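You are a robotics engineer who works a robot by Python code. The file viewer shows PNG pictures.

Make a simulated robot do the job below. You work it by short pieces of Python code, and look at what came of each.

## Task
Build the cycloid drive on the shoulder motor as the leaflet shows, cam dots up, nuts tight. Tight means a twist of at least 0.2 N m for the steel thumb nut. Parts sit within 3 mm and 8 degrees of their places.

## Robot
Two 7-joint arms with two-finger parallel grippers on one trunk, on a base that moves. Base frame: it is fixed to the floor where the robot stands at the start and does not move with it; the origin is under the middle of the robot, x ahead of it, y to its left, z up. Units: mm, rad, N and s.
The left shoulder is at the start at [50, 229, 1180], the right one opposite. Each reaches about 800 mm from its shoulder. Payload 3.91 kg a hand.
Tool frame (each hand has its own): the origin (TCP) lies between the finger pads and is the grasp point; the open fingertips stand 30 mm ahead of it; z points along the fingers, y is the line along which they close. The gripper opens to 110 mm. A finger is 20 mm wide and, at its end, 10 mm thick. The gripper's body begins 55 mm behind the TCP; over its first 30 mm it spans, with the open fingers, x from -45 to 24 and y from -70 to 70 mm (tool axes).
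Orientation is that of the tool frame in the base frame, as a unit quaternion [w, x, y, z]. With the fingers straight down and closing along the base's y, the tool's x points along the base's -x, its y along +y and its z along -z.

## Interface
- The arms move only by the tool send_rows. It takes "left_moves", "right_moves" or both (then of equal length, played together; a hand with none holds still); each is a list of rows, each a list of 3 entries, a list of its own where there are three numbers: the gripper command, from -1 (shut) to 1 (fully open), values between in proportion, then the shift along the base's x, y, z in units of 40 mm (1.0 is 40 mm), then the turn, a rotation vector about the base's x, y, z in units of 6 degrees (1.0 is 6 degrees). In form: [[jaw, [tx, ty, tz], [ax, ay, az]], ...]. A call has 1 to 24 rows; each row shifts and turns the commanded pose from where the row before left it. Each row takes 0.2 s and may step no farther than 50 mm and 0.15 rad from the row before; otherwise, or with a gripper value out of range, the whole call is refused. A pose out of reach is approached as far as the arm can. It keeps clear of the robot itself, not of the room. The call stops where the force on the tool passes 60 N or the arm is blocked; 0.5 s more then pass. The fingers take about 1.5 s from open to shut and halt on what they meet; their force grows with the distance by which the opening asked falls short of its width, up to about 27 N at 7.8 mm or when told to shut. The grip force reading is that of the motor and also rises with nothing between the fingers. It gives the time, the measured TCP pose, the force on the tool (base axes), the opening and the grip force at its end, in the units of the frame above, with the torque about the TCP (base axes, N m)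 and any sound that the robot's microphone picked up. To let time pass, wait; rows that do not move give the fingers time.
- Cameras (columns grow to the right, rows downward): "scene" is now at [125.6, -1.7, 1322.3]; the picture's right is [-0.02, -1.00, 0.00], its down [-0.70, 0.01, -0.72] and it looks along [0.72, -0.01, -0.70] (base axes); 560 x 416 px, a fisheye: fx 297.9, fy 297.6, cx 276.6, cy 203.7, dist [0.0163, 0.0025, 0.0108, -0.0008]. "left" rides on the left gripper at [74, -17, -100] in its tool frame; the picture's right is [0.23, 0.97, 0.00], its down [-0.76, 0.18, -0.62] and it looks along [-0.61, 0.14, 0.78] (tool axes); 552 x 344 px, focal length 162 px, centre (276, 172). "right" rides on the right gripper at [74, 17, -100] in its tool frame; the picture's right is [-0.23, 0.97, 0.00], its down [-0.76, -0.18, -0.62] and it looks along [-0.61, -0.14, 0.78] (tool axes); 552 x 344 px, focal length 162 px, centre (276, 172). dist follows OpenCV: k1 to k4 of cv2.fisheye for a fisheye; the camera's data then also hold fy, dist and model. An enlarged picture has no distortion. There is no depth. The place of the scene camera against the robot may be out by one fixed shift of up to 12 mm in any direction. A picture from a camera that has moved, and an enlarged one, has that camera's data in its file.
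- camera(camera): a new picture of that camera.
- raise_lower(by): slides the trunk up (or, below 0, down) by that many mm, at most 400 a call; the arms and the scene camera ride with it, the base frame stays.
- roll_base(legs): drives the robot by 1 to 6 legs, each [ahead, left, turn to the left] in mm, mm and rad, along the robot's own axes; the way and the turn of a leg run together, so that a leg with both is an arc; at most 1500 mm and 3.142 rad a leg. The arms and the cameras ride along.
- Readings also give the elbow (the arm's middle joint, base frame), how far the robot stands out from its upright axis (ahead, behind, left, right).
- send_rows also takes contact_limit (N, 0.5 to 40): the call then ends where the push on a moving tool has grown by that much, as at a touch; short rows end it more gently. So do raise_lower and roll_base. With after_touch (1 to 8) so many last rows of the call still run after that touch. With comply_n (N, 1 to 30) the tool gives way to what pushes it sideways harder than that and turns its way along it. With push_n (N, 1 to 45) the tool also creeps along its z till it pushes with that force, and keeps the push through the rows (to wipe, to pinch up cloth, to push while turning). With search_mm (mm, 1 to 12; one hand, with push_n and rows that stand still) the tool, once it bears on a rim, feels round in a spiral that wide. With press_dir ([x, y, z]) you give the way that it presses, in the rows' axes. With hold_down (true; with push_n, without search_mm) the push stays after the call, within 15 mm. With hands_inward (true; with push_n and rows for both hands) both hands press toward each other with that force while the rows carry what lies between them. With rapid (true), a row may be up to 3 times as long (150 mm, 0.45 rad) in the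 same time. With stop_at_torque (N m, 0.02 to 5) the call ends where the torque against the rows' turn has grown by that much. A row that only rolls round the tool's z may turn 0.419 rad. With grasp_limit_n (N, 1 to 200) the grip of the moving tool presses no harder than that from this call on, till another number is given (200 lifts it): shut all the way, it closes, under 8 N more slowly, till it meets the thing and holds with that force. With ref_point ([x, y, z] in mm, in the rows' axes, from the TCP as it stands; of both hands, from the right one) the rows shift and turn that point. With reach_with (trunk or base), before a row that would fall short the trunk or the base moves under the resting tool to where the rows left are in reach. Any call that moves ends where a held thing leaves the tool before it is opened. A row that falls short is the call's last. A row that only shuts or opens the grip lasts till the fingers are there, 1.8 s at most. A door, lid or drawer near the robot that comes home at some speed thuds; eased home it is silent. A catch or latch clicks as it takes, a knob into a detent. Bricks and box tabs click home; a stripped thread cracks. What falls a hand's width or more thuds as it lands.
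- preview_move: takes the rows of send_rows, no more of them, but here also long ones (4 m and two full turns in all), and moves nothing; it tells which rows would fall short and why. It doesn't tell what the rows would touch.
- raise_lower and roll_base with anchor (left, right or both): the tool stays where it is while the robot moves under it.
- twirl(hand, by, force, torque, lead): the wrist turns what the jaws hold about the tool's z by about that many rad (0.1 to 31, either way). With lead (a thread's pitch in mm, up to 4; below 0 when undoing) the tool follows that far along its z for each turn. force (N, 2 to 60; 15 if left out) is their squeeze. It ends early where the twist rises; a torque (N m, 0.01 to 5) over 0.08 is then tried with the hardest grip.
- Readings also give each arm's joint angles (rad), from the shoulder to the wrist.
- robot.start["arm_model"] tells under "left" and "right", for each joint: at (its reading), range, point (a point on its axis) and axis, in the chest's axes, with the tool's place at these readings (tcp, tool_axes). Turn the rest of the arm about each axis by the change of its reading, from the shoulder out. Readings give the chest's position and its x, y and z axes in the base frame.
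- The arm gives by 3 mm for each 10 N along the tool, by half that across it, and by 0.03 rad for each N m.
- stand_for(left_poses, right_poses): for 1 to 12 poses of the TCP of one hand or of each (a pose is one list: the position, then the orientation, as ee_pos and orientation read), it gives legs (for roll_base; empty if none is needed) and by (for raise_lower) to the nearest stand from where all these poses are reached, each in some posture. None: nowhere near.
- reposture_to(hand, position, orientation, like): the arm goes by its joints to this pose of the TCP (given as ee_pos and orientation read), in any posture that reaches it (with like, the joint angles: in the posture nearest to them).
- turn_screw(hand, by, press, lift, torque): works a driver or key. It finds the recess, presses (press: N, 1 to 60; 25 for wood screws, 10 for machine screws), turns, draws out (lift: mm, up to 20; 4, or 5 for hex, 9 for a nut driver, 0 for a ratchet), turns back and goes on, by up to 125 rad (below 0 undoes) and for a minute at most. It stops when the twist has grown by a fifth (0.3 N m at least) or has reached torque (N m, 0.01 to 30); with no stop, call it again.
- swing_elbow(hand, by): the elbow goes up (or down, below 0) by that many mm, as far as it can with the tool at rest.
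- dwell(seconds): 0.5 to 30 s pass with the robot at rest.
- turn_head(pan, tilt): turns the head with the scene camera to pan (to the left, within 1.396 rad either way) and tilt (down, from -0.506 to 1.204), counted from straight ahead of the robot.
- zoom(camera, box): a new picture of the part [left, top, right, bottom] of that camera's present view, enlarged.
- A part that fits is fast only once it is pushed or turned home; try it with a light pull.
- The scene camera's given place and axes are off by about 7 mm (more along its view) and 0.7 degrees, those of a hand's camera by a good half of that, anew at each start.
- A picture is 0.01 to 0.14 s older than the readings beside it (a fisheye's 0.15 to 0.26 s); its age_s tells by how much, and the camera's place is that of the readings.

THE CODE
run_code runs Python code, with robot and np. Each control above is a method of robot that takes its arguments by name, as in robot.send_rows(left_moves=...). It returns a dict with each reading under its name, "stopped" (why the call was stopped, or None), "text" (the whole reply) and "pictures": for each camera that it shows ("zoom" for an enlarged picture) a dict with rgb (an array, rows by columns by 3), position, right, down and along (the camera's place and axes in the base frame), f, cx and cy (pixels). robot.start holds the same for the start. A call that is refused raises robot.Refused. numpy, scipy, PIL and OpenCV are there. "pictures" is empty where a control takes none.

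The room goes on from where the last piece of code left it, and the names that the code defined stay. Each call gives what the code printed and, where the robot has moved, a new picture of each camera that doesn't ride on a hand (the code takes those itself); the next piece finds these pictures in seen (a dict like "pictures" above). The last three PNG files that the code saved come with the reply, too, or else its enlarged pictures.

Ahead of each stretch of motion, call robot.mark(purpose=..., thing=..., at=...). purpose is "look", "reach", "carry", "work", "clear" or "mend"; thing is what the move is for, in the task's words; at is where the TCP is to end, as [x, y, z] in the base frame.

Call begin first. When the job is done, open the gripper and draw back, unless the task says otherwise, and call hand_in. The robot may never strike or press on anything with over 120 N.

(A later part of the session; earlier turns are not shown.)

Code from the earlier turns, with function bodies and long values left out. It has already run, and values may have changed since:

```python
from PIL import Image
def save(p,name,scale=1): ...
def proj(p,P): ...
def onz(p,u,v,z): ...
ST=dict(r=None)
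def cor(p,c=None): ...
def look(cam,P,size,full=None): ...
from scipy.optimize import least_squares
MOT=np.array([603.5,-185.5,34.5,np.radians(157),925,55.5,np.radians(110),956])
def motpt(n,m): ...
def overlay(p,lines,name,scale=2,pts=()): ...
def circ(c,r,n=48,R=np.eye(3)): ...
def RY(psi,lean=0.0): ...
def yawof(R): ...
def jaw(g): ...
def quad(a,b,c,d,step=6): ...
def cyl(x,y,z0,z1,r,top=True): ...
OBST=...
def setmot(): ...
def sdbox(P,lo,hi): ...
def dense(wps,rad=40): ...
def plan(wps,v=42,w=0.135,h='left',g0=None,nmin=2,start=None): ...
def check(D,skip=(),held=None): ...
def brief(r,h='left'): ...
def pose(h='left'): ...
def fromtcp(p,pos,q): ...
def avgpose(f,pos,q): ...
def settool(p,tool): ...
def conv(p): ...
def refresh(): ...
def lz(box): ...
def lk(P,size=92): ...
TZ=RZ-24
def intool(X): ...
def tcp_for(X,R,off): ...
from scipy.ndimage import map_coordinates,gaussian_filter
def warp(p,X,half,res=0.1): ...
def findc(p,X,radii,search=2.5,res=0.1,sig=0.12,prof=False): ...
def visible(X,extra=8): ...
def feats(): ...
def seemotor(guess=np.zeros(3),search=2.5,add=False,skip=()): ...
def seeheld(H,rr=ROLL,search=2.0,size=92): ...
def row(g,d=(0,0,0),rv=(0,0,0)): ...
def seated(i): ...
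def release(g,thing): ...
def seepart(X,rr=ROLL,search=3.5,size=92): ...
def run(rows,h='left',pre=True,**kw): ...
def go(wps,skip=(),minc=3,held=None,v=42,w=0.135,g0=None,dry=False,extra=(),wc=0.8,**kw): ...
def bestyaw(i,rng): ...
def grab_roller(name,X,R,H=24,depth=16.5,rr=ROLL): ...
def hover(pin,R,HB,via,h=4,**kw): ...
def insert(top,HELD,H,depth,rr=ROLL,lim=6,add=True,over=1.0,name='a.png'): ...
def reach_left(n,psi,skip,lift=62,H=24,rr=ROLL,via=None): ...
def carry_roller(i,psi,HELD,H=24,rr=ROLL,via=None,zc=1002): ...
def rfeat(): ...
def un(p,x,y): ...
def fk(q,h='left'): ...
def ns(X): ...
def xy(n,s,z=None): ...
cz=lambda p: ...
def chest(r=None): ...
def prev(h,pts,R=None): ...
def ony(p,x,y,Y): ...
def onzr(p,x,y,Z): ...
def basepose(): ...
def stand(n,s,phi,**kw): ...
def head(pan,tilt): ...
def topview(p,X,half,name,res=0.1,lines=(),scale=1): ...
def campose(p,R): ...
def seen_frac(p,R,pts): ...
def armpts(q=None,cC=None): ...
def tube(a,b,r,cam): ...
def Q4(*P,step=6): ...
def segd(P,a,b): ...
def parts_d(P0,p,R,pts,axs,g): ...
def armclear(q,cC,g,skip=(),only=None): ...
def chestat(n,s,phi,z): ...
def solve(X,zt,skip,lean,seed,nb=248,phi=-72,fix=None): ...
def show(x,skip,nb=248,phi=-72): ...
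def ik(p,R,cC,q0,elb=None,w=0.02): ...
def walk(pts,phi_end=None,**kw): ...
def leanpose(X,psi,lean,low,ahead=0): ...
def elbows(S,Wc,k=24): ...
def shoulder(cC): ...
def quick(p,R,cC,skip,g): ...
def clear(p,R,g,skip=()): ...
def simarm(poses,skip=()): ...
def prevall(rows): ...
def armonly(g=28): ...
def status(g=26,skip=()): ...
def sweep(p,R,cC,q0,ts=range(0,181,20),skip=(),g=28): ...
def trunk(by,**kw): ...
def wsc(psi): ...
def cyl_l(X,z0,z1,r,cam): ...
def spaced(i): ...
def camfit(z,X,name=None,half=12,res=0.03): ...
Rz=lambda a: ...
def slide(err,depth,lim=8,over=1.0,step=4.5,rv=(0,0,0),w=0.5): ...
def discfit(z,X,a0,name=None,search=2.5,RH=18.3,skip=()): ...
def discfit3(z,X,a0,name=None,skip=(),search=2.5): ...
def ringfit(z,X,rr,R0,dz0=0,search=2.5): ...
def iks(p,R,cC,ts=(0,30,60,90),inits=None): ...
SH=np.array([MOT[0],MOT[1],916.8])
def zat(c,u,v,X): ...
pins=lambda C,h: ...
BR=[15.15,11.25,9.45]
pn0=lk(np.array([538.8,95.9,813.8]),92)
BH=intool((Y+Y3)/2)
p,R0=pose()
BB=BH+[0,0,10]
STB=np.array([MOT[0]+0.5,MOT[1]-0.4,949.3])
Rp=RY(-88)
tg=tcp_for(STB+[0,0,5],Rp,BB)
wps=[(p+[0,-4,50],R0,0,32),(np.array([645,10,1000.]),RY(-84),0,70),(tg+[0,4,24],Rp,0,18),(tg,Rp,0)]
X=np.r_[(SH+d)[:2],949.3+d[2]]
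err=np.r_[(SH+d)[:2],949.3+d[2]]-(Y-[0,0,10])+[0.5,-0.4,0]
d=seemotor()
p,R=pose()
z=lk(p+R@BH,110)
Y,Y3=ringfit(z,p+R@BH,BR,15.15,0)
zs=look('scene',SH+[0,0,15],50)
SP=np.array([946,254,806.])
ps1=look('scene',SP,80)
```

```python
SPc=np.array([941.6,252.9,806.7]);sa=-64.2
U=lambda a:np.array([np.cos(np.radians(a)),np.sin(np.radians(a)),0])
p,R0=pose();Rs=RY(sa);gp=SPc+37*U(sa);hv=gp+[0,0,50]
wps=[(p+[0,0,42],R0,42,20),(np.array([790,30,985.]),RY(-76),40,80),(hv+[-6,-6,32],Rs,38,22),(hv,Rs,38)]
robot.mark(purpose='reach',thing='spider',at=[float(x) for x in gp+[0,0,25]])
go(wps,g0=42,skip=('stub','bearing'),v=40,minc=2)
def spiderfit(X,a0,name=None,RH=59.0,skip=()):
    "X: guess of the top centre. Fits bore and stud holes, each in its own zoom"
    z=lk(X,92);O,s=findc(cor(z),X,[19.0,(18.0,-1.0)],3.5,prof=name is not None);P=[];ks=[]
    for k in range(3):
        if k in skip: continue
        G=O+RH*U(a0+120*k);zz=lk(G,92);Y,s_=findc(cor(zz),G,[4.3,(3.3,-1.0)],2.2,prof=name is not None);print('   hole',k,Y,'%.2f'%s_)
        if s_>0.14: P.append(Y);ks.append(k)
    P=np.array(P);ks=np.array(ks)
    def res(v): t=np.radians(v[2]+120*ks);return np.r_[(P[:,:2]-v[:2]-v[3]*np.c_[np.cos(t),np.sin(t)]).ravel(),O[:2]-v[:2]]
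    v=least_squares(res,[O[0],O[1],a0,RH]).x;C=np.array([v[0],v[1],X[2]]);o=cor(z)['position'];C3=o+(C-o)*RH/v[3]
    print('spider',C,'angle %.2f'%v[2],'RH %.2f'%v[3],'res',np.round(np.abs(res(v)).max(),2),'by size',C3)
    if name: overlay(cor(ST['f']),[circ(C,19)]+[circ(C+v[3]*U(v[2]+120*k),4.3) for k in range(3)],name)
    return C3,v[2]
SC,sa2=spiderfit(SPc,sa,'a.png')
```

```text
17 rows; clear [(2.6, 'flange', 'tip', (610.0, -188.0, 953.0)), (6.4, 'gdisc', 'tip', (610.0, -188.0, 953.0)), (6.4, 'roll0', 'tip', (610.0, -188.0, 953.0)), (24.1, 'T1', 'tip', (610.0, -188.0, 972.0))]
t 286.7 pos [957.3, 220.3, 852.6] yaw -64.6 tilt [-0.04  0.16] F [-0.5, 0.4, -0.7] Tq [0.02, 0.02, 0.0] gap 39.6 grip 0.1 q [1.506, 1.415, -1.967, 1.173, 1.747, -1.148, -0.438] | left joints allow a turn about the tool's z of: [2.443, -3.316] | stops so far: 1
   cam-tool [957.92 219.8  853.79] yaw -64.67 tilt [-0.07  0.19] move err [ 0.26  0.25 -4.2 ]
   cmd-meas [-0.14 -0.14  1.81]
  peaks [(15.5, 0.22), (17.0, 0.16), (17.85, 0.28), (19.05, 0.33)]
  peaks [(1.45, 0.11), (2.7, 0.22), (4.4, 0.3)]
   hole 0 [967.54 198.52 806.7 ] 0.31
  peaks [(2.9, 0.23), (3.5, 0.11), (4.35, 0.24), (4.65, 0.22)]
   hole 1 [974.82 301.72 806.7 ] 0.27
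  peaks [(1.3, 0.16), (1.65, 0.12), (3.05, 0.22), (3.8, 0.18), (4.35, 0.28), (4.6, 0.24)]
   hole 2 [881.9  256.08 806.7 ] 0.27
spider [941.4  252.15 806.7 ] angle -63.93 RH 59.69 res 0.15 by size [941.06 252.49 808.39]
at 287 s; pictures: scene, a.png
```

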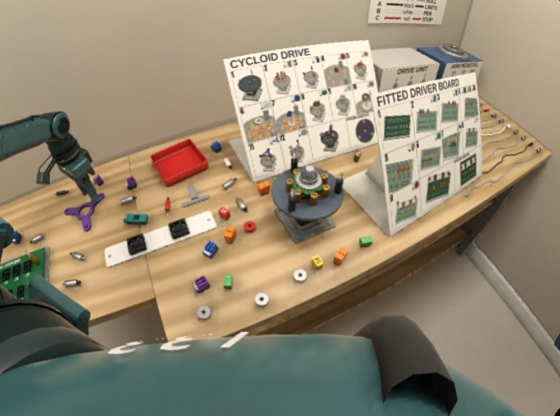

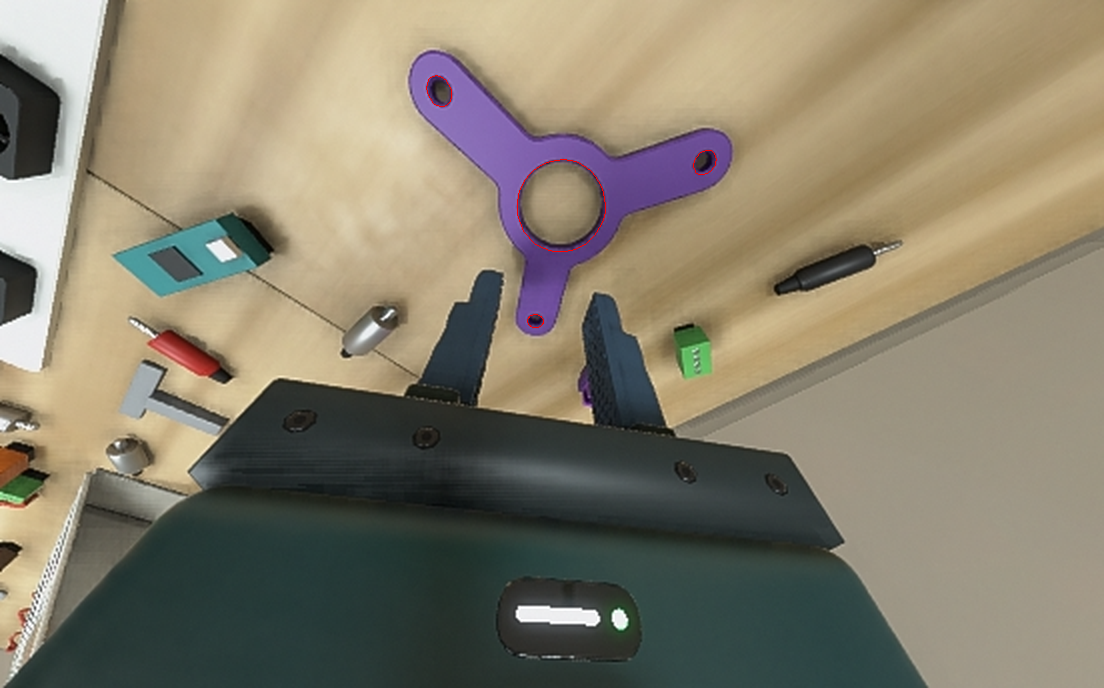

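```python
Rs=RY(sa2);gp=SC+37*U(sa2);gp[2]=832.3
go([(gp,Rs,32)],v=14,extra=[row(-1)],wc=0.5,g0=38)
ST['held']=([-34,-12,23],[64,12,33])
C,a=spiderfit(np.r_[SC[:2],808.0],sa2,'a.png');p,R=pose();PH=intool(C);PA=a-yawof(R);print('in tool',PH,PA)
```

```text
4 rows; clear [(68.6, 'pdrv', 'body', (957.0, 219.0, 832.0)), (111.0, 'wall', 'body', (958.0, 220.0, 855.0)), (130.4, 'tray', 'body', (957.0, 219.0, 832.0))]
t 288.9 pos [957.1, 219.5, 832.8] yaw -63.8 tilt [-0.04  0.16] F [0.2, 0.4, -0.9] Tq [-0.01, -0.01, 0.04] gap 21.4 grip 27.1 q [1.445, 1.384, -1.974, 1.14, 1.782, -1.089, -0.435] | left joints allow a turn about the tool's z of: [2.443, -3.316] | stops so far: 1
   cam-tool [957.45 219.66 833.73] yaw -63.75 tilt [-0.06  0.16] move err [0.06 0.34 2.34]
   cmd-meas [-0.14 -0.33 -0.37]
  peaks [(14.35, 0.12), (15.0, 0.2), (15.45, 0.2), (15.95, 0.19), (17.55, 0.26), (19.0, 0.32)]
  peaks [(2.1, 0.12), (2.6, 0.22), (3.25, 0.11), (4.4, 0.34)]
   hole 0 [967.05 200.19 808.  ] 0.33
  peaks [(2.8, 0.24), (4.35, 0.25)]
   hole 1 [973.73 303.02 808.  ] 0.28
  peaks [(1.05, 0.12), (1.5, 0.12), (3.05, 0.23), (3.7, 0.17), (4.4, 0.29)]
   hole 2 [881.34 257.43 808.  ] 0.28
spider [940.71 253.55 808.  ] angle -63.73 RH 59.49 res 0.01 by size [940.46 253.78 809.04]
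in tool [38.05 -0.16 24.81] 0.01689220234938915
at 289 s; pictures: scene, a.png
```

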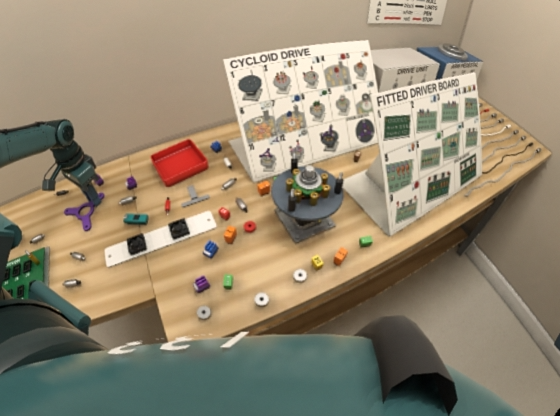

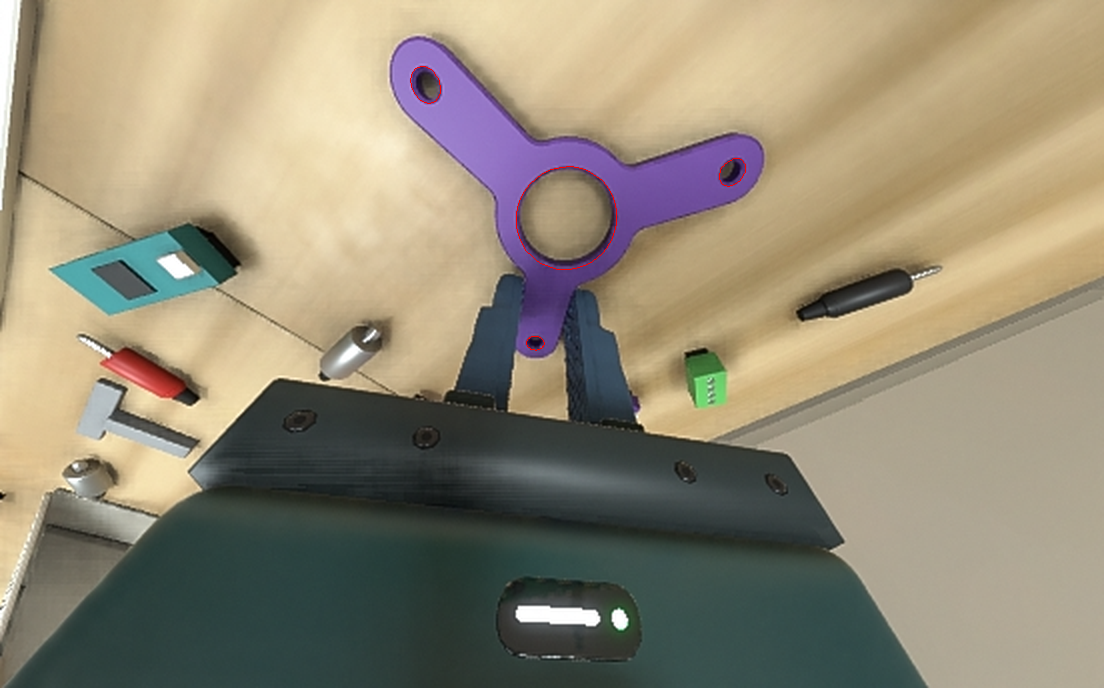

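```python
p,R0=pose();PB=PH+[0,0,8];TA=np.degrees(MOT[6])-240;print(TA)
Rp=RY(TA-PA);TT=np.array([MOT[0],MOT[1],944.4]);tg=tcp_for(TT+[0,0,4],Rp,PB);print(tg,clear(tg-[0,0,24],Rp,28,('T2','sp2')))
wps=[(p+[-4,-4,65],R0,0,40),(np.array([750,30,1008.]),RY(-100),0,90),(tg+[2,4,30],Rp,0,16),(tg,Rp,0)]
rows,poses,D=plan(wps,v=38)
sp=np.array([[0,0,8]]+[list(r_*np.array([-np.cos(t),np.sin(t)]))+[8] for t in np.radians([0,120,240]) for r_ in(25,45,60,70)])+PH
O=np.vstack([OBST[k] for k in('stub','T0','T1','T2','cyc','board')])
print([round(float(np.min(np.linalg.norm((q+sp@Q.as_matrix().T)[:,None]-O[None],axis=-1)))) for q,Q,_ in D[::8]])
robot.mark(purpose='carry',thing='spider',at=[float(x) for x in tg-[0,0,23.5]])
go(wps,held=22,v=38)
hb=ST['held'];d=seemotor(skip=('T0','T1','T2','R1','R3','R5','R6'));p,R=pose()
C,a=spiderfit(p+R@PH,yawof(R)+PA,None);print('in tool',intool(C),'err',TT+d-(C-[0,0,8]),'angle err',TA-a)
overlay(cor(ST['f']),[circ(C,19)]+[circ(C+59*U(a+120*k),4.3) for k in range(3)]+[(circ(motpt('T%d'%k,MOT)+d,2),(0,255,0)) for k in range(3)],'a.png')
zs=look('scene',SH+[0,0,25],60);overlay(cor(zs),[],'b.png')
```

```text
-129.67364708819196
[ 585.46 -217.51  981.21] [(9.2, 'flange', 'tip'), (10.5, 'roll5', 'tip'), (10.5, 'roll6', 'tip')]
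[395, 393, 391, 389, 386, 373, 350, 316, 280, 247, 224, 194, 143, 95, 59, 28, 29, 28, 21, 13, 9, 5, 1]
20 rows; clear [(14.0, 'T2', 'tip', (585.0, -218.0, 981.0)), (21.6, 'stub', 'tip', (586.0, -217.0, 982.0)), (23.2, 'bearing', 'tip', (585.0, -218.0, 981.0)), (40.5, 'T0', 'tip', (629.0, -152.0, 1010.0))]
t 293.5 pos [585.9, -216.6, 978.0] yaw -129.7 tilt [-0.21 -0.35] F [0.9, -0.4, 0.2] Tq [0.0, -0.02, 0.01] gap 21.3 grip 27.0 q [1.667, 0.351, -1.733, 1.379, 1.684, -1.456, -0.279] | left joints allow a turn about the tool's z of: [2.618, -3.316] | stops so far: 1
   cam-tool [ 585.56 -216.29  978.29] yaw -129.63 tilt [-0.17 -0.35] move err [-0.01  0.95 -3.21]
   cmd-meas [-0.09 -0.9   1.99]
motor offset [-0.41 -0.22 -0.24] yaw -0.10 {'R0': 0.04, 'R2': 0.04}
   hole 0 [ 571.83 -232.91  953.23] 0.39
   hole 1 [ 667.58 -196.79  953.23] 0.33
   hole 2 [ 589.42 -132.04  953.23] 0.27
spider [ 609.61 -187.19  953.23] angle -129.62 RH 58.94 res 0.34 by size [ 609.59 -187.23  953.1 ]
in tool [37.88 -0.07 24.95] err [-0.36 -1.12 -0.93] angle err -0.052760918862929884
at 294 s; pictures: scene, a.png, b.png
```

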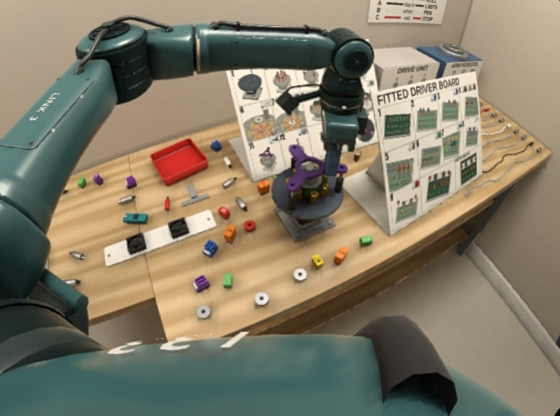

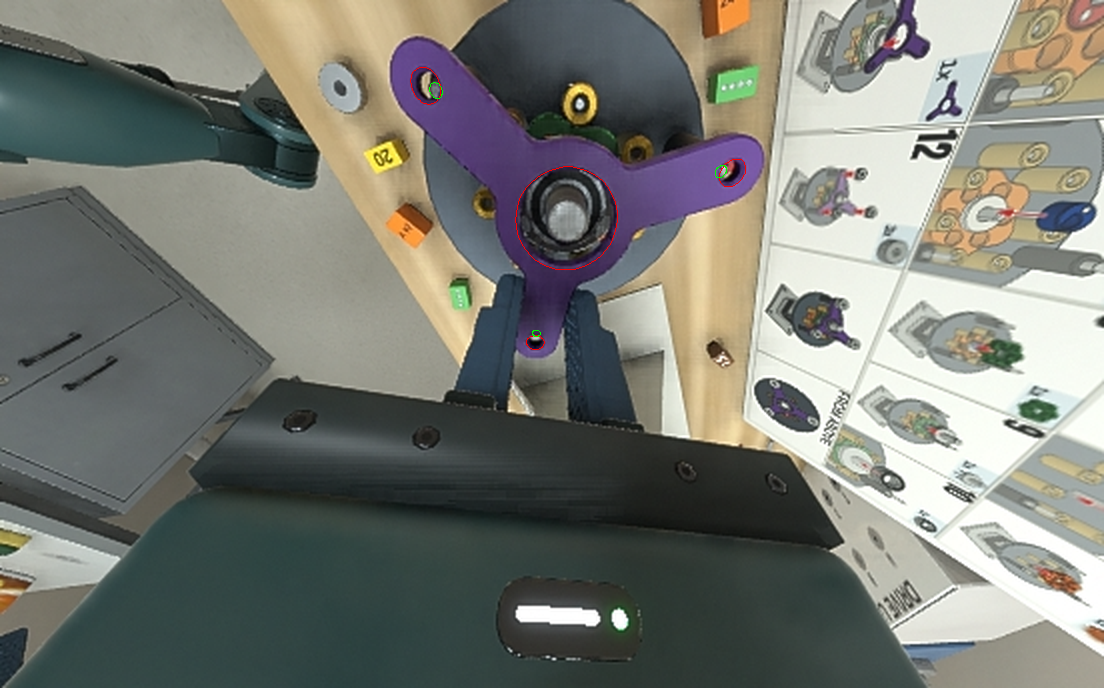

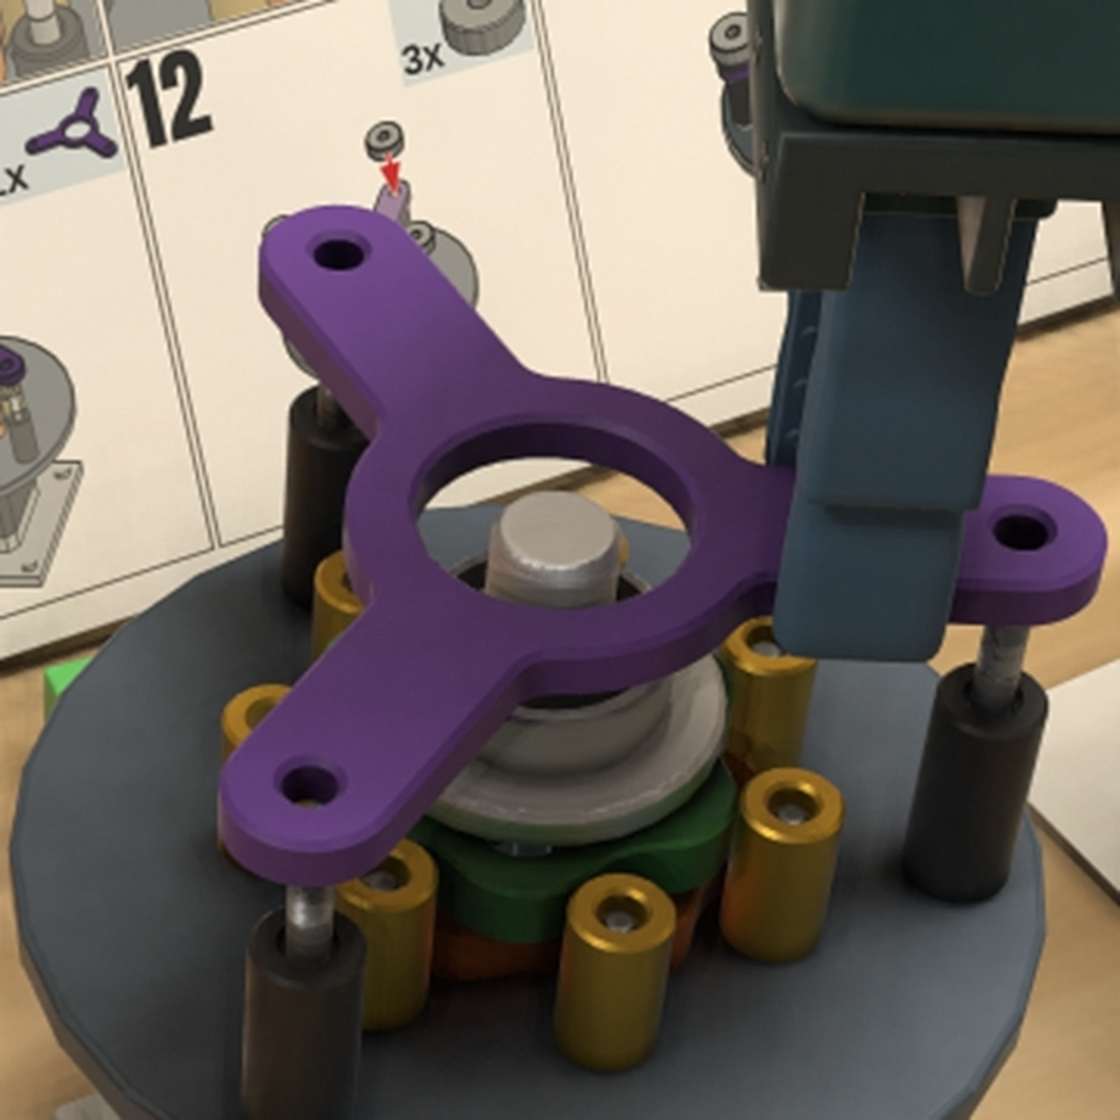

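```python
ims=[]
for k,t in((2,0),(1,1)):
    Hk=C+59*U(a+120*k);Tk=motpt('T%d'%t,MOT)+d;zz=lk(Hk,92)
    ims.append(np.array(topview(zz,Tk,9,None,res=0.03,lines=[(circ(Tk,2),(0,255,0)),(circ(Tk-[0,0,1],3),(0,255,0)),(circ(Hk-[0,0,0],0.1),(255,0,0)),(circ(np.r_[Hk[:2],Tk[2]],3.3),(255,0,0))])))
Image.fromarray(np.hstack(ims)).save('a.png')
```

```text
at 294 s; pictures: a.png
```

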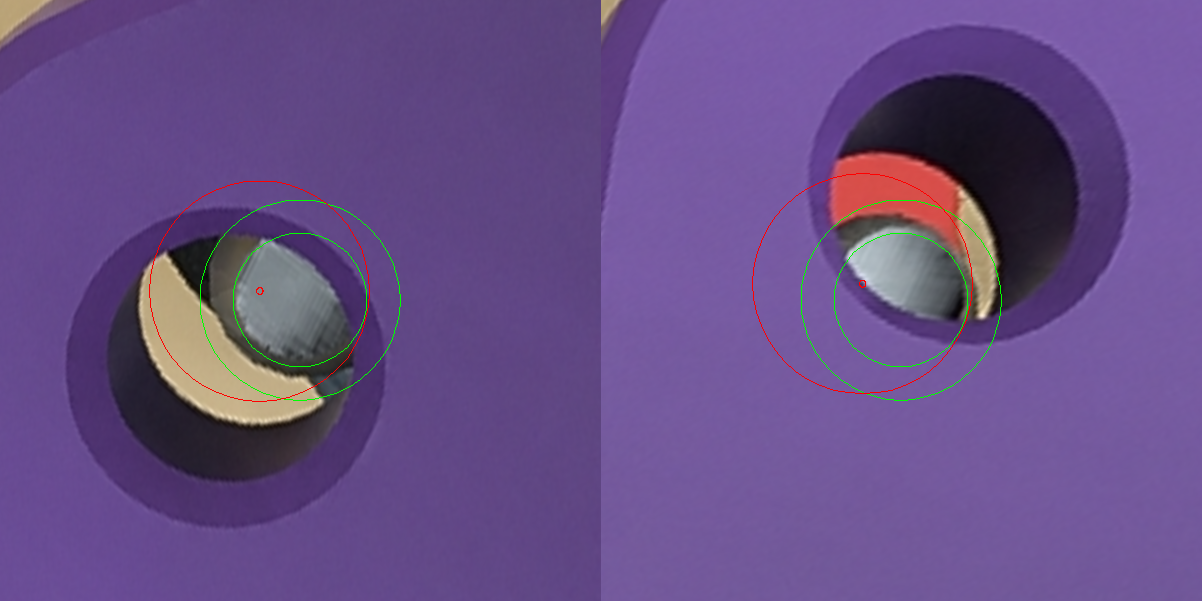

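```python
err=TT+d-(C-[0,0,8])+[0.12,-0.03,0]
r=slide(err,19.7,lim=8,over=0.3,step=3.0,w=0.45)
d=seemotor(skip=('T0','T1','T2','R1','R3','R5','R6'));p,R=pose()
print('bottom above spacers',(p+R@PB)[2]-924.7-d[2])
overlay(cor(ST['f']),[circ(p+R@PH,19)]+[(circ(motpt('T%d'%k,MOT)+d,2),(0,255,0)) for k in range(3)],'a.png')
zs=look('scene',SH+[0,0,15],60);overlay(cor(zs),[],'b.png')
```

```text
applied [-0.2  -0.74 -1.83]
t 295.7 pos [585.3, -219.0, 958.4] yaw -129.6 tilt [-0.06 -0.41] F [-0.1, -0.4, 0.0] Tq [0.05, -0.01, -0.02] gap 21.3 grip 26.7 q [1.63, 0.346, -1.744, 1.367, 1.658, -1.428, -0.283] | left joints allow a turn about the tool's z of: [2.618, -3.316] | stops so far: 1
   cam-tool [ 585.47 -217.96  959.55] yaw -129.57 tilt [-0.1  -0.38] move err [ 0.11 -0.92  3.09]
   cmd-meas [-0.14  0.02 -0.77]
motor offset [-0.78 -0.52  0.75] yaw 0.06 {'R0': 0.09, 'R2': 0.17, 'R4': 0.18}
bottom above spacers 1.0540949507665083
at 296 s; pictures: scene, a.png, b.png
```

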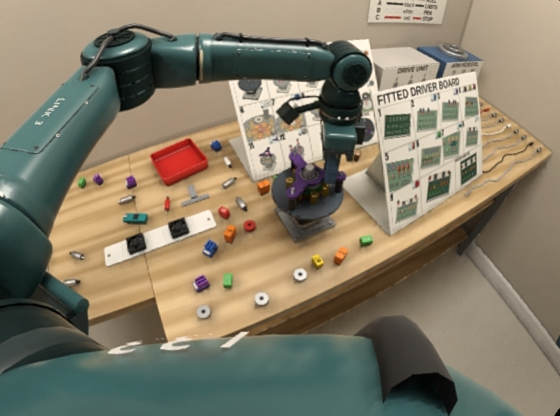

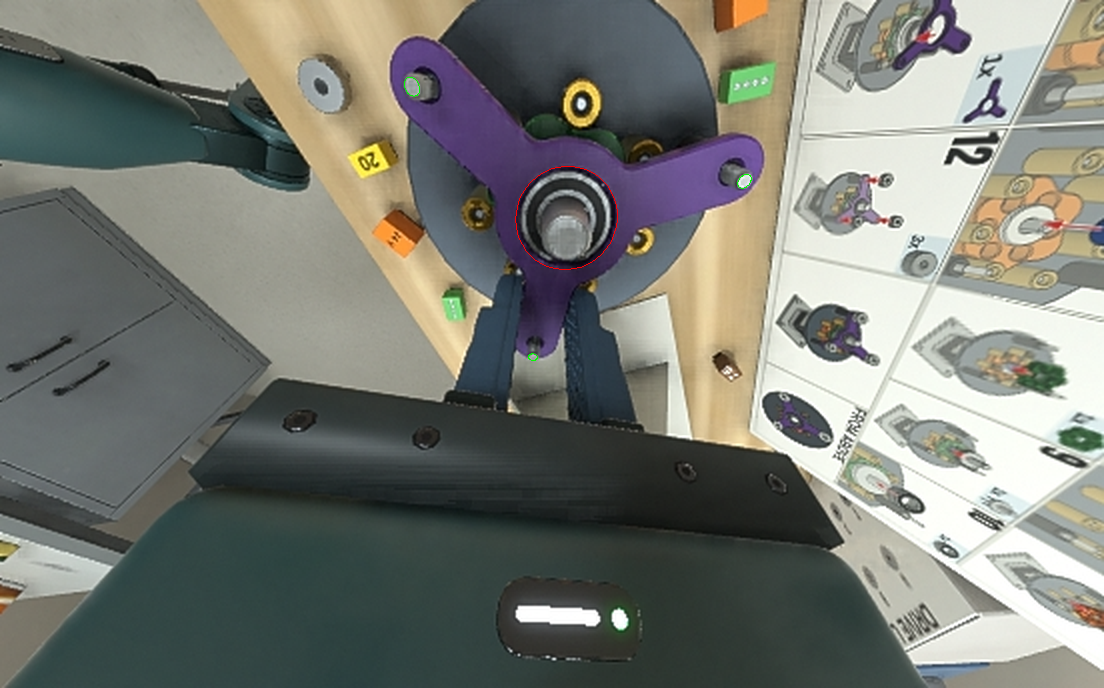

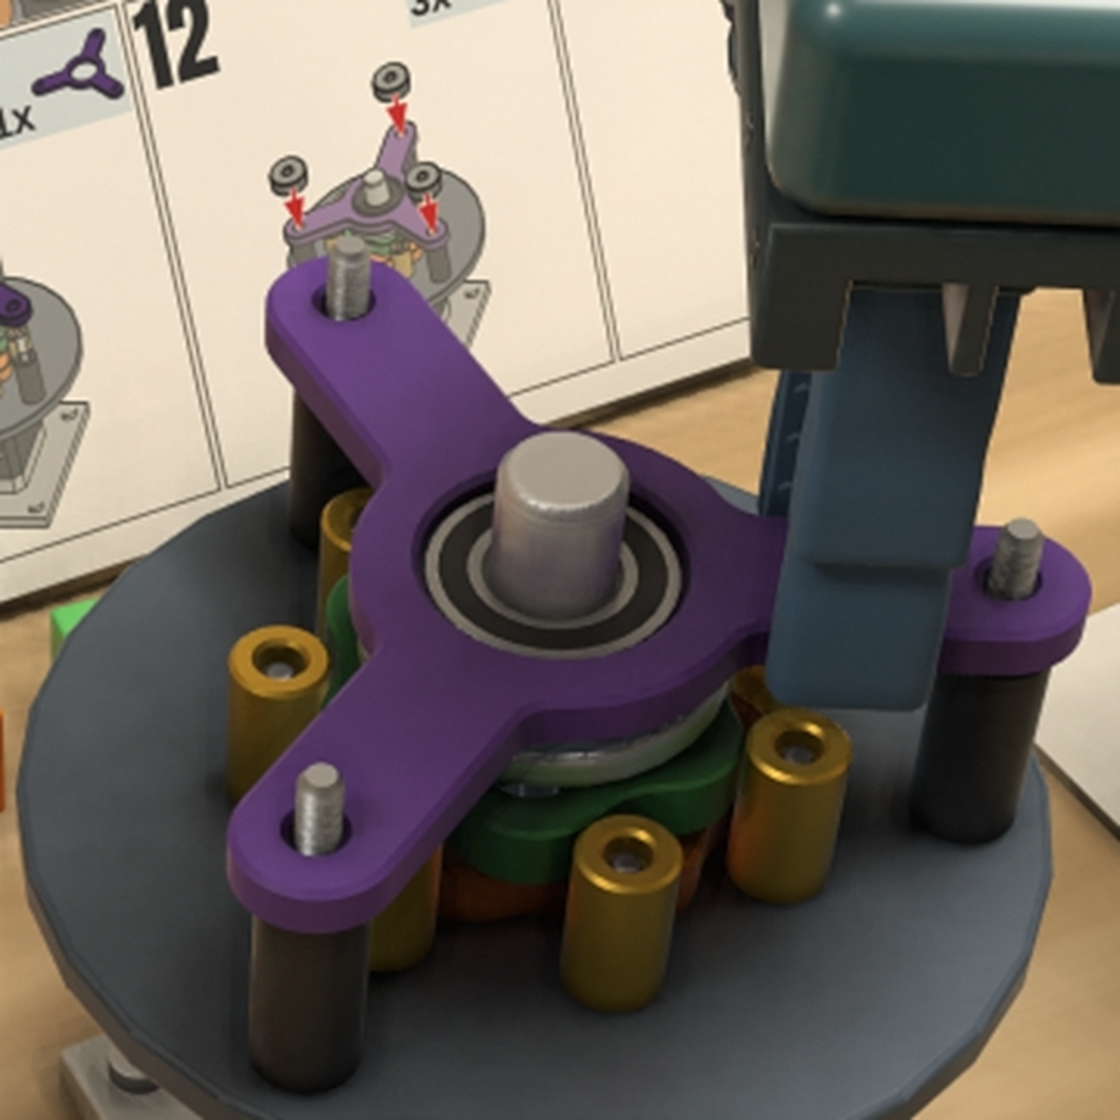

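```python
release(30,'spider')
d=seemotor(skip=('R1','R3','R5','R6'));p,R=pose()
C,a=spiderfit(np.r_[(SH+d)[:2],932.7+d[2]],TA,None,skip=(0,));print('spider top',C[2]-d[2])
T1=motpt('T1',MOT);T0=motpt('T0',MOT)
z1=lk(T1+d-[0,0,6],60);z0=look('scene',T1-[0,0,6],20)
Image.fromarray(np.hstack([np.array(Image.fromarray(z1['rgb'].astype('uint8')).resize((898,560),Image.LANCZOS)),z0['rgb'].astype('uint8')])).save('a.png')
z2=lz([380,30,500,230]) if False else lz([370,60,530,160]);overlay(cor(z2),[],'b.png')
```

```text
t 296.2 pos [585.3, -218.9, 958.3] yaw -129.6 tilt [-0.06 -0.41] F [-0.3, -0.8, 0.7] Tq [0.07, 0.02, 0.03] gap 30.3 grip 0.1 q [1.63, 0.346, -1.744, 1.367, 1.658, -1.428, -0.283] | left_mean force: [-0.22, 0.09, 0.2] | left joints allow a turn about the tool's z of: [2.618, -3.316] | stops so far: 1
   cam-tool [ 585.46 -217.88  959.44] yaw -129.58 tilt [-0.1  -0.37] move err [-0.01  0.07 -0.12]
   cmd-meas [-0.09 -0.04 -0.46]
motor offset [-0.72 -0.61  0.73] yaw 0.03 {'R0': 0.22, 'R2': 0.14, 'R4': 0.19, 'T0': 0.07, 'T1': 0.03, 'T2': 0.01}
   hole 1 [ 667.49 -198.47  933.43] 0.29
   hole 2 [ 589.   -133.67  933.43] 0.29
spider [ 609.48 -188.78  933.43] angle -129.55 RH 58.81 res 0.09 by size [ 609.44 -188.91  933.02]
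spider top 932.2885051421125
at 296 s; pictures: scene, a.png, b.png
```

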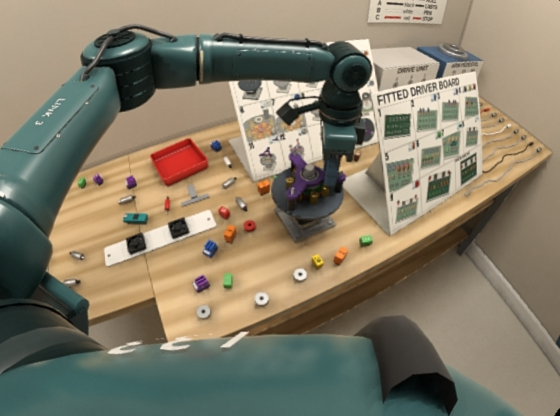

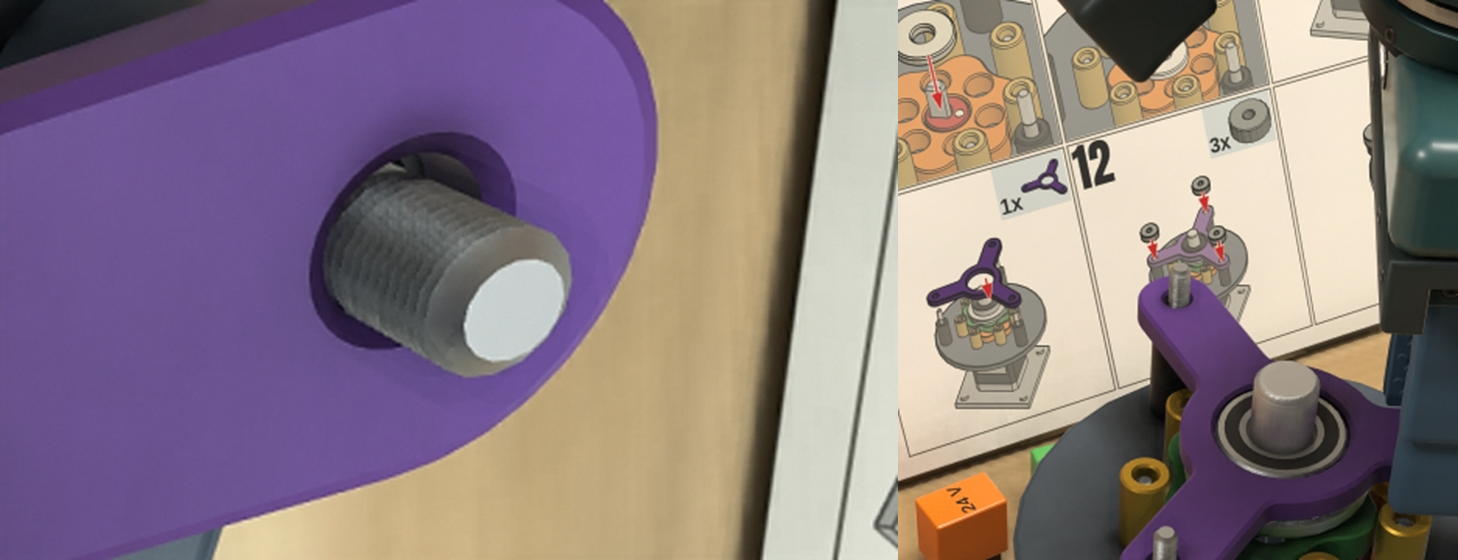

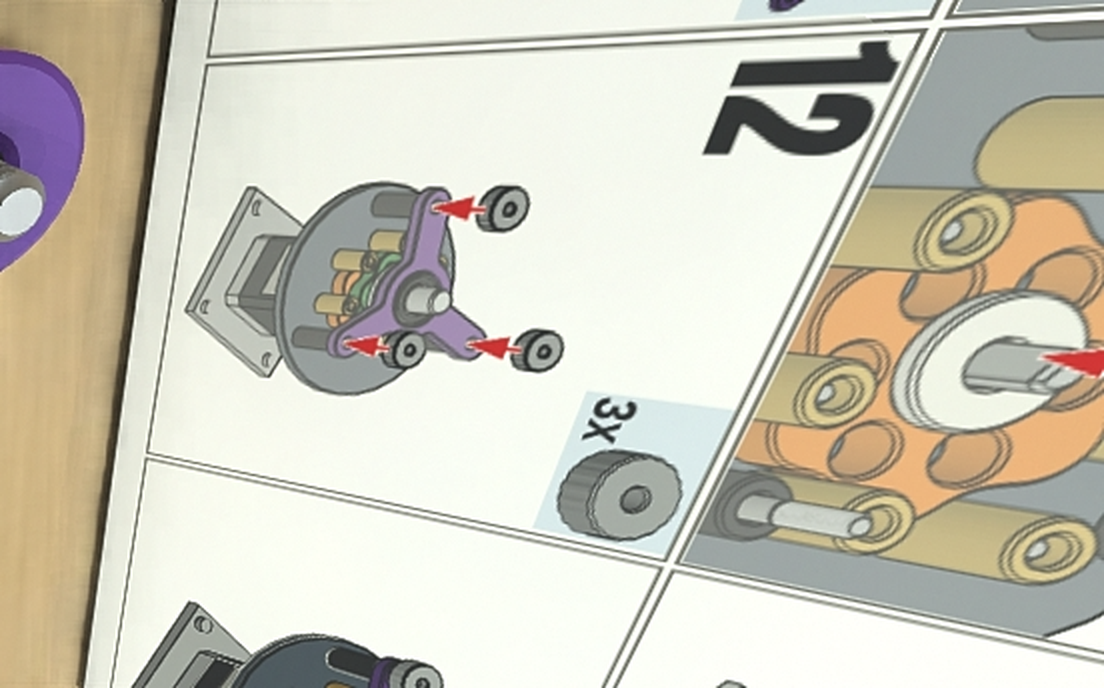

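```python
c=cor(z1);Tk=T1+d;o=c['position'];b=np.degrees(np.arctan2(*(o-Tk)[1::-1]))
hs=np.arange(1.3,11.5,0.02);G=z1['rgb'].astype(float).mean(-1);best=[]
for da in(-20,-10,0,10,20):
    P=np.array([Tk+2.95*U(b+da)-[0,0,h] for h in hs]);uv=proj(c,P);s=map_coordinates(G,[uv[:,1]-.5,uv[:,0]-.5],order=3);s=s-gaussian_filter(s,40)
    ps=np.arange(0.6,2.6,0.01);A=[abs(np.sum(s*np.hanning(len(s))*np.exp(2j*np.pi*hs/p_))) for p_ in ps];best.append(round(ps[np.argmax(A)],2))
print('pitch',best)
NUT=[np.array([537.3,95.0,813.8]),np.array([503.1,-4.6,813.8]),np.array([502.1,-90.7,813.8])]
Y,s=findc(cor(pn0),NUT[0],[12.0,4.05],3,prof=True);print(Y,s)
zs=look('scene',np.array([515,0,810.]),130);overlay(cor(zs),[circ(n_,12.3) for n_ in NUT]+[circ(n_-[0,0,14],12.7) for n_ in NUT],'a.png')
cC=chest();S=shoulder(cC);print(S,[np.linalg.norm(n_+[0,0,20+190]-S) for n_ in NUT],[np.linalg.norm(n_+[0,0,45+190]-S) for n_ in NUT])
```

```text
pitch [np.float64(1.43), np.float64(0.68), np.float64(0.99), np.float64(0.99), np.float64(0.99)]
  peaks [(4.05, 0.61), (12.2, 0.34), (12.9, 0.1)]
[537.24  95.06 813.8 ] 0.4364709613219063
[ 446.69  261.53 1173.6 ] [np.float64(241.62295434416484), np.float64(310.55840253650223), np.float64(386.7497278078599)] [np.float64(226.97280027792397), np.float64(299.3017229920739), np.float64(377.7702369952584)]
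at 296 s; pictures: a.png
```

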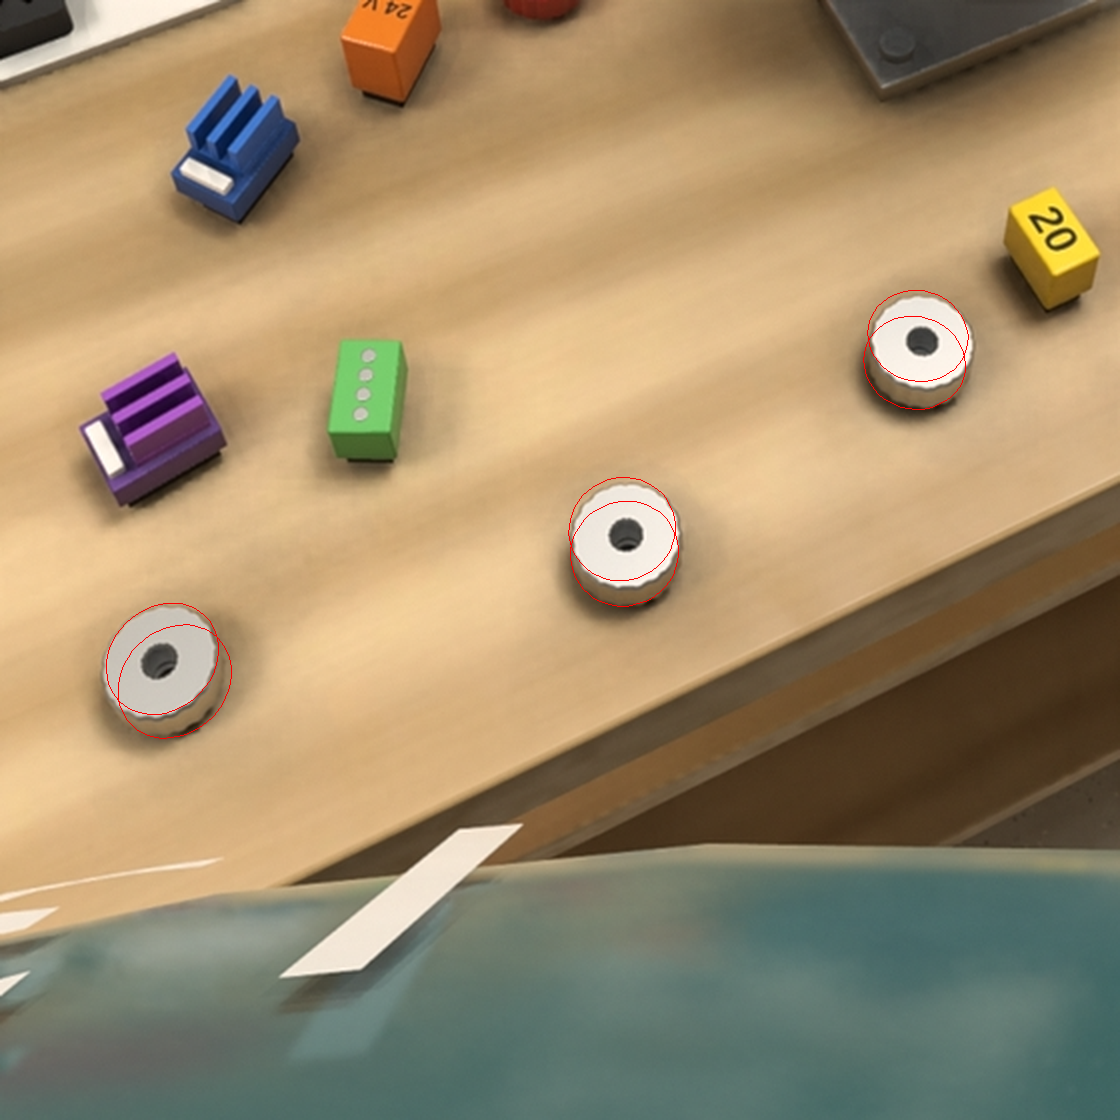

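```python
OBST['spider']=np.array([SH*[1,1,0]+r_*U(TA+120*k)+w_*U(TA+120*k+90)+[0,0,932.7] for k in range(3) for r_ in np.arange(20,71,4) for w_ in(-11,0,11)])
OBST['stub']=cyl(MOT[0],MOT[1],931,951,8.5)
NUT=[np.array([537.3,95.0,812.8]),np.array([502.0,-4.4,812.8]),np.array([500.8,-91.2,812.8])]
p,R0=pose();Rn=RY(-65);hv=NUT[2]+[0,0,46]
wps=[(p+[0,0,40],R0,30,20),(np.array([505,-100,985.]),RY(-85),38,50),(hv+[0,0,25],Rn,40,15),(hv,Rn,40)]
print(clear(NUT[2]+[0,0,21],Rn,36,('N2',)))
go(wps,g0=30,skip=('N2',),dry=True)
```

```text
[(19.1, 'plate', 'body'), (23.6, 'spider', 'body'), (30.2, 'sp0', 'body')]
12 rows; clear [(3.5, 'spider', 'tip', (585.0, -218.0, 961.0)), (11.1, 'flange', 'tip', (585.0, -218.0, 959.0)), (11.2, 'sp2', 'tip', (585.0, -218.0, 959.0)), (15.1, 'bearing', 'tip', (585.0, -218.0, 965.0))]
every row is in reach
at 296 s; pictures: scene
```

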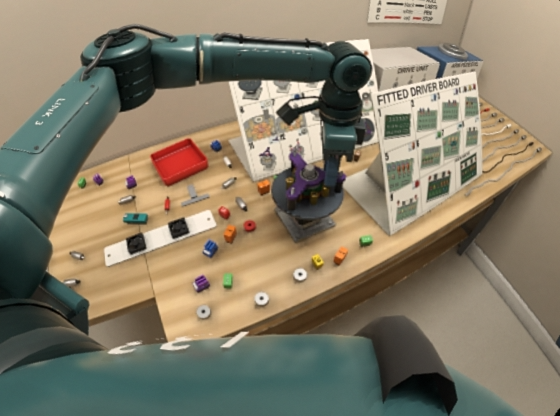

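```python
robot.mark(purpose='reach',thing='steel thumb nut',at=[float(x) for x in NUT[2]+[0,0,21]])
go(wps,g0=30,skip=('N2',),v=38)
NR=[12.15,4.05]
pn2=lk(NUT[2],92);Y,s=findc(cor(pn2),NUT[2],[4.05],3.5,prof=True);print(Y,s)
_=findc(cor(pn2),Y,[12.15],0.4,prof=True)
topview(pn2,Y,20,'a.png',res=0.04,lines=[circ(Y,4.05)]);overlay(cor(pn2),[circ(Y-[0,0,h],12.8) for h in(0.7,12.3)],'b.png')
```

```text
12 rows; clear [(3.5, 'spider', 'tip', (585.0, -218.0, 961.0)), (11.1, 'flange', 'tip', (585.0, -218.0, 959.0)), (11.2, 'sp2', 'tip', (585.0, -218.0, 959.0)), (15.1, 'bearing', 'tip', (585.0, -218.0, 965.0))]
t 299.0 pos [500.2, -90.8, 858.4] yaw -65.0 tilt [-0.32 -0.07] F [0.9, -0.5, 0.0] Tq [-0.01, 0.0, -0.01] gap 40.0 grip 0.1 q [1.52, 0.476, -1.943, 1.939, 1.382, -1.218, 1.339] | left joints allow a turn about the tool's z of: [4.363, -1.745] | stops so far: 1
   cam-tool [500.63 -89.83 859.07] yaw -65.00 tilt [-0.33  0.01] move err [-0.25  1.34 -0.1 ]
   cmd-meas [ 0.11 -0.97 -0.25]
  peaks [(3.05, 0.15), (4.1, 0.59), (4.5, 0.11)]
[501.52 -91.16 812.8 ] 0.589899492565882
  peaks [(2.8, 0.11), (3.95, 0.35), (4.25, 0.32), (12.25, 0.3)]
at 299 s; pictures: scene, a.png, b.png
```

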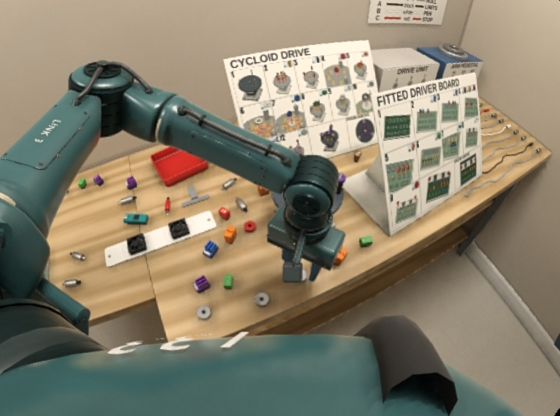

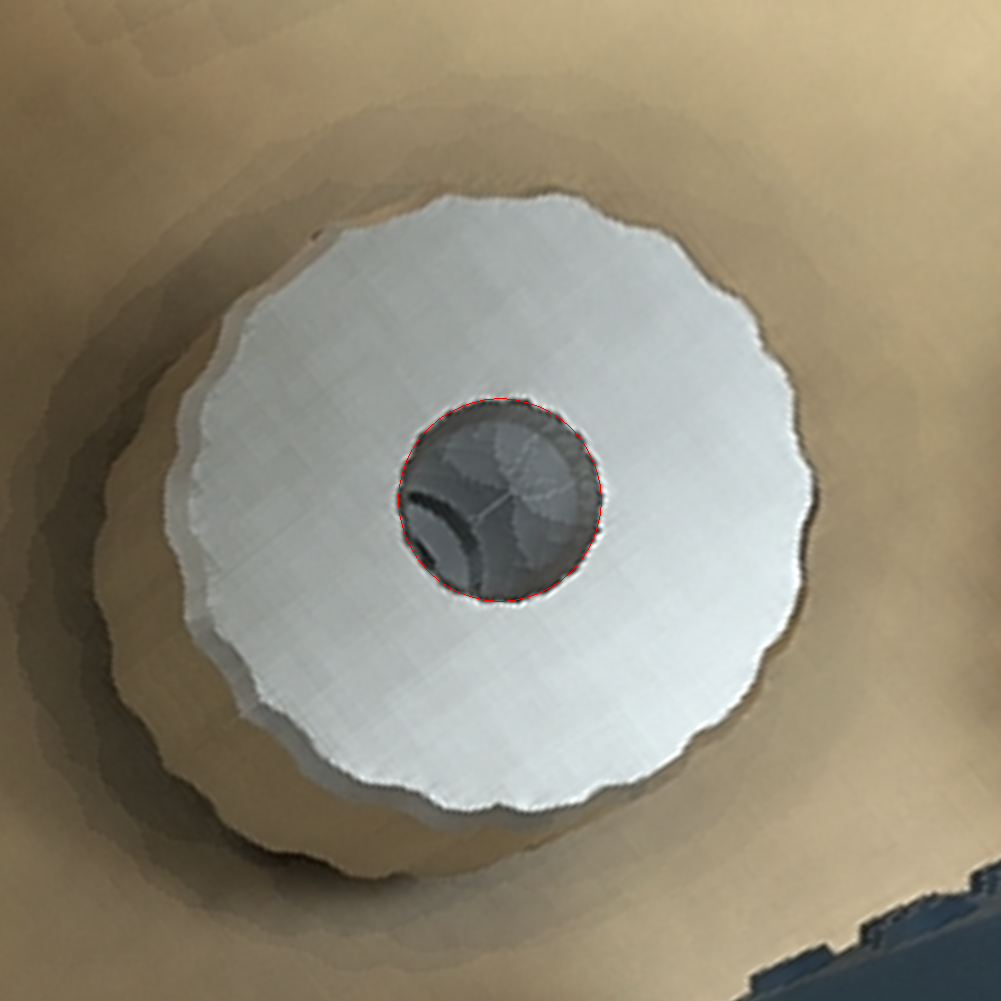

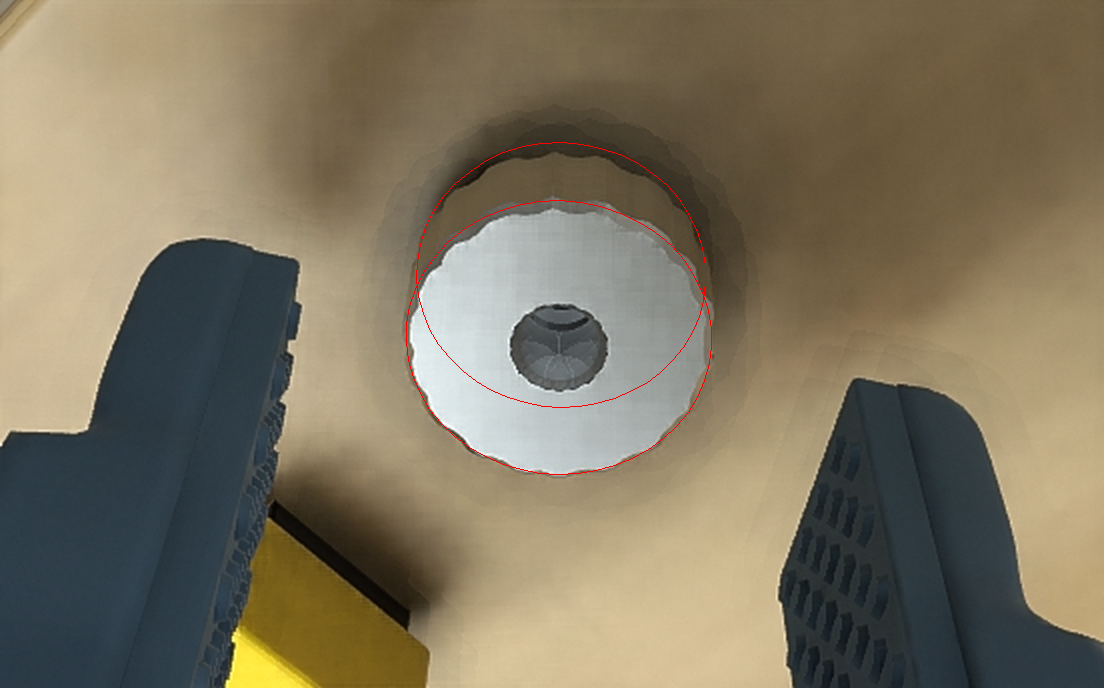

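```python
c=cor(pn2);Y,s=findc(c,np.r_[Y[:2],813.5],[4.05,12.15],1.5);print(Y)
Fz=[onz(c,u/2,v/2,zz) for u,v,zz in((275,505,TZ),(410,615,TZ),(430,655,TZ+4))];print([Rn.T@(F-Y) for F in Fz])
def grabnut(Y,R,name):
    OBST.pop(name,None)
    go([(Y+[0,0,20.5],R,34)],v=14,extra=[row(-1)],wc=0.5,g0=40)
    ST['held']=([-13,-13,20],[13,13,35])
    z=lk(Y,92);Y2,s=findc(cor(z),Y,[4.05,12.15],2.5,prof=True);H=intool(Y2);print('held',H,'%.2f'%s)
    overlay(cor(z),[circ(Y2,4.05),circ(Y2,12.15)],'a.png');return H
assert min((Rn.T@(F-Y))[0] for F in Fz)<-14 and max((Rn.T@(F-Y))[0] for F in Fz)<-14
NH=grabnut(Y,Rn,'N2')
```

```text
[501.28 -90.88 813.5 ]
[array([-30.23, -21.57,  13.82]), array([-40.21,  -6.62,  13.82]), array([-41.66,  -4.04,   9.82])]
4 rows; clear [(19.0, 'plate', 'body', (501.0, -91.0, 834.0)), (23.4, 'spider', 'body', (501.0, -91.0, 836.0)), (30.0, 'sp0', 'body', (501.0, -91.0, 838.0))]
t 300.7 pos [502.2, -91.8, 833.5] yaw -64.9 tilt [ 0.1  -0.06] F [-0.7, -0.2, -0.5] Tq [0.02, -0.01, -0.02] gap 24.6 grip 27.0 q [1.471, 0.461, -1.965, 1.901, 1.328, -1.189, 1.339] | left joints allow a turn about the tool's z of: [4.363, -1.745] | stops so far: 1
   cam-tool [502.41 -91.67 834.09] yaw -64.99 tilt [ 0.08 -0.09] move err [ 1.18 -1.27 -0.04]
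   cmd-meas [-0.75  0.21 -0.15]
  peaks [(2.9, 0.13), (3.8, 0.2), (4.1, 0.44), (12.25, 0.21), (12.35, 0.21), (12.7, 0.15), (12.85, 0.15), (13.05, 0.14)]
held [ 0.27  0.04 20.59] 0.31
at 301 s; pictures: scene, a.png
```

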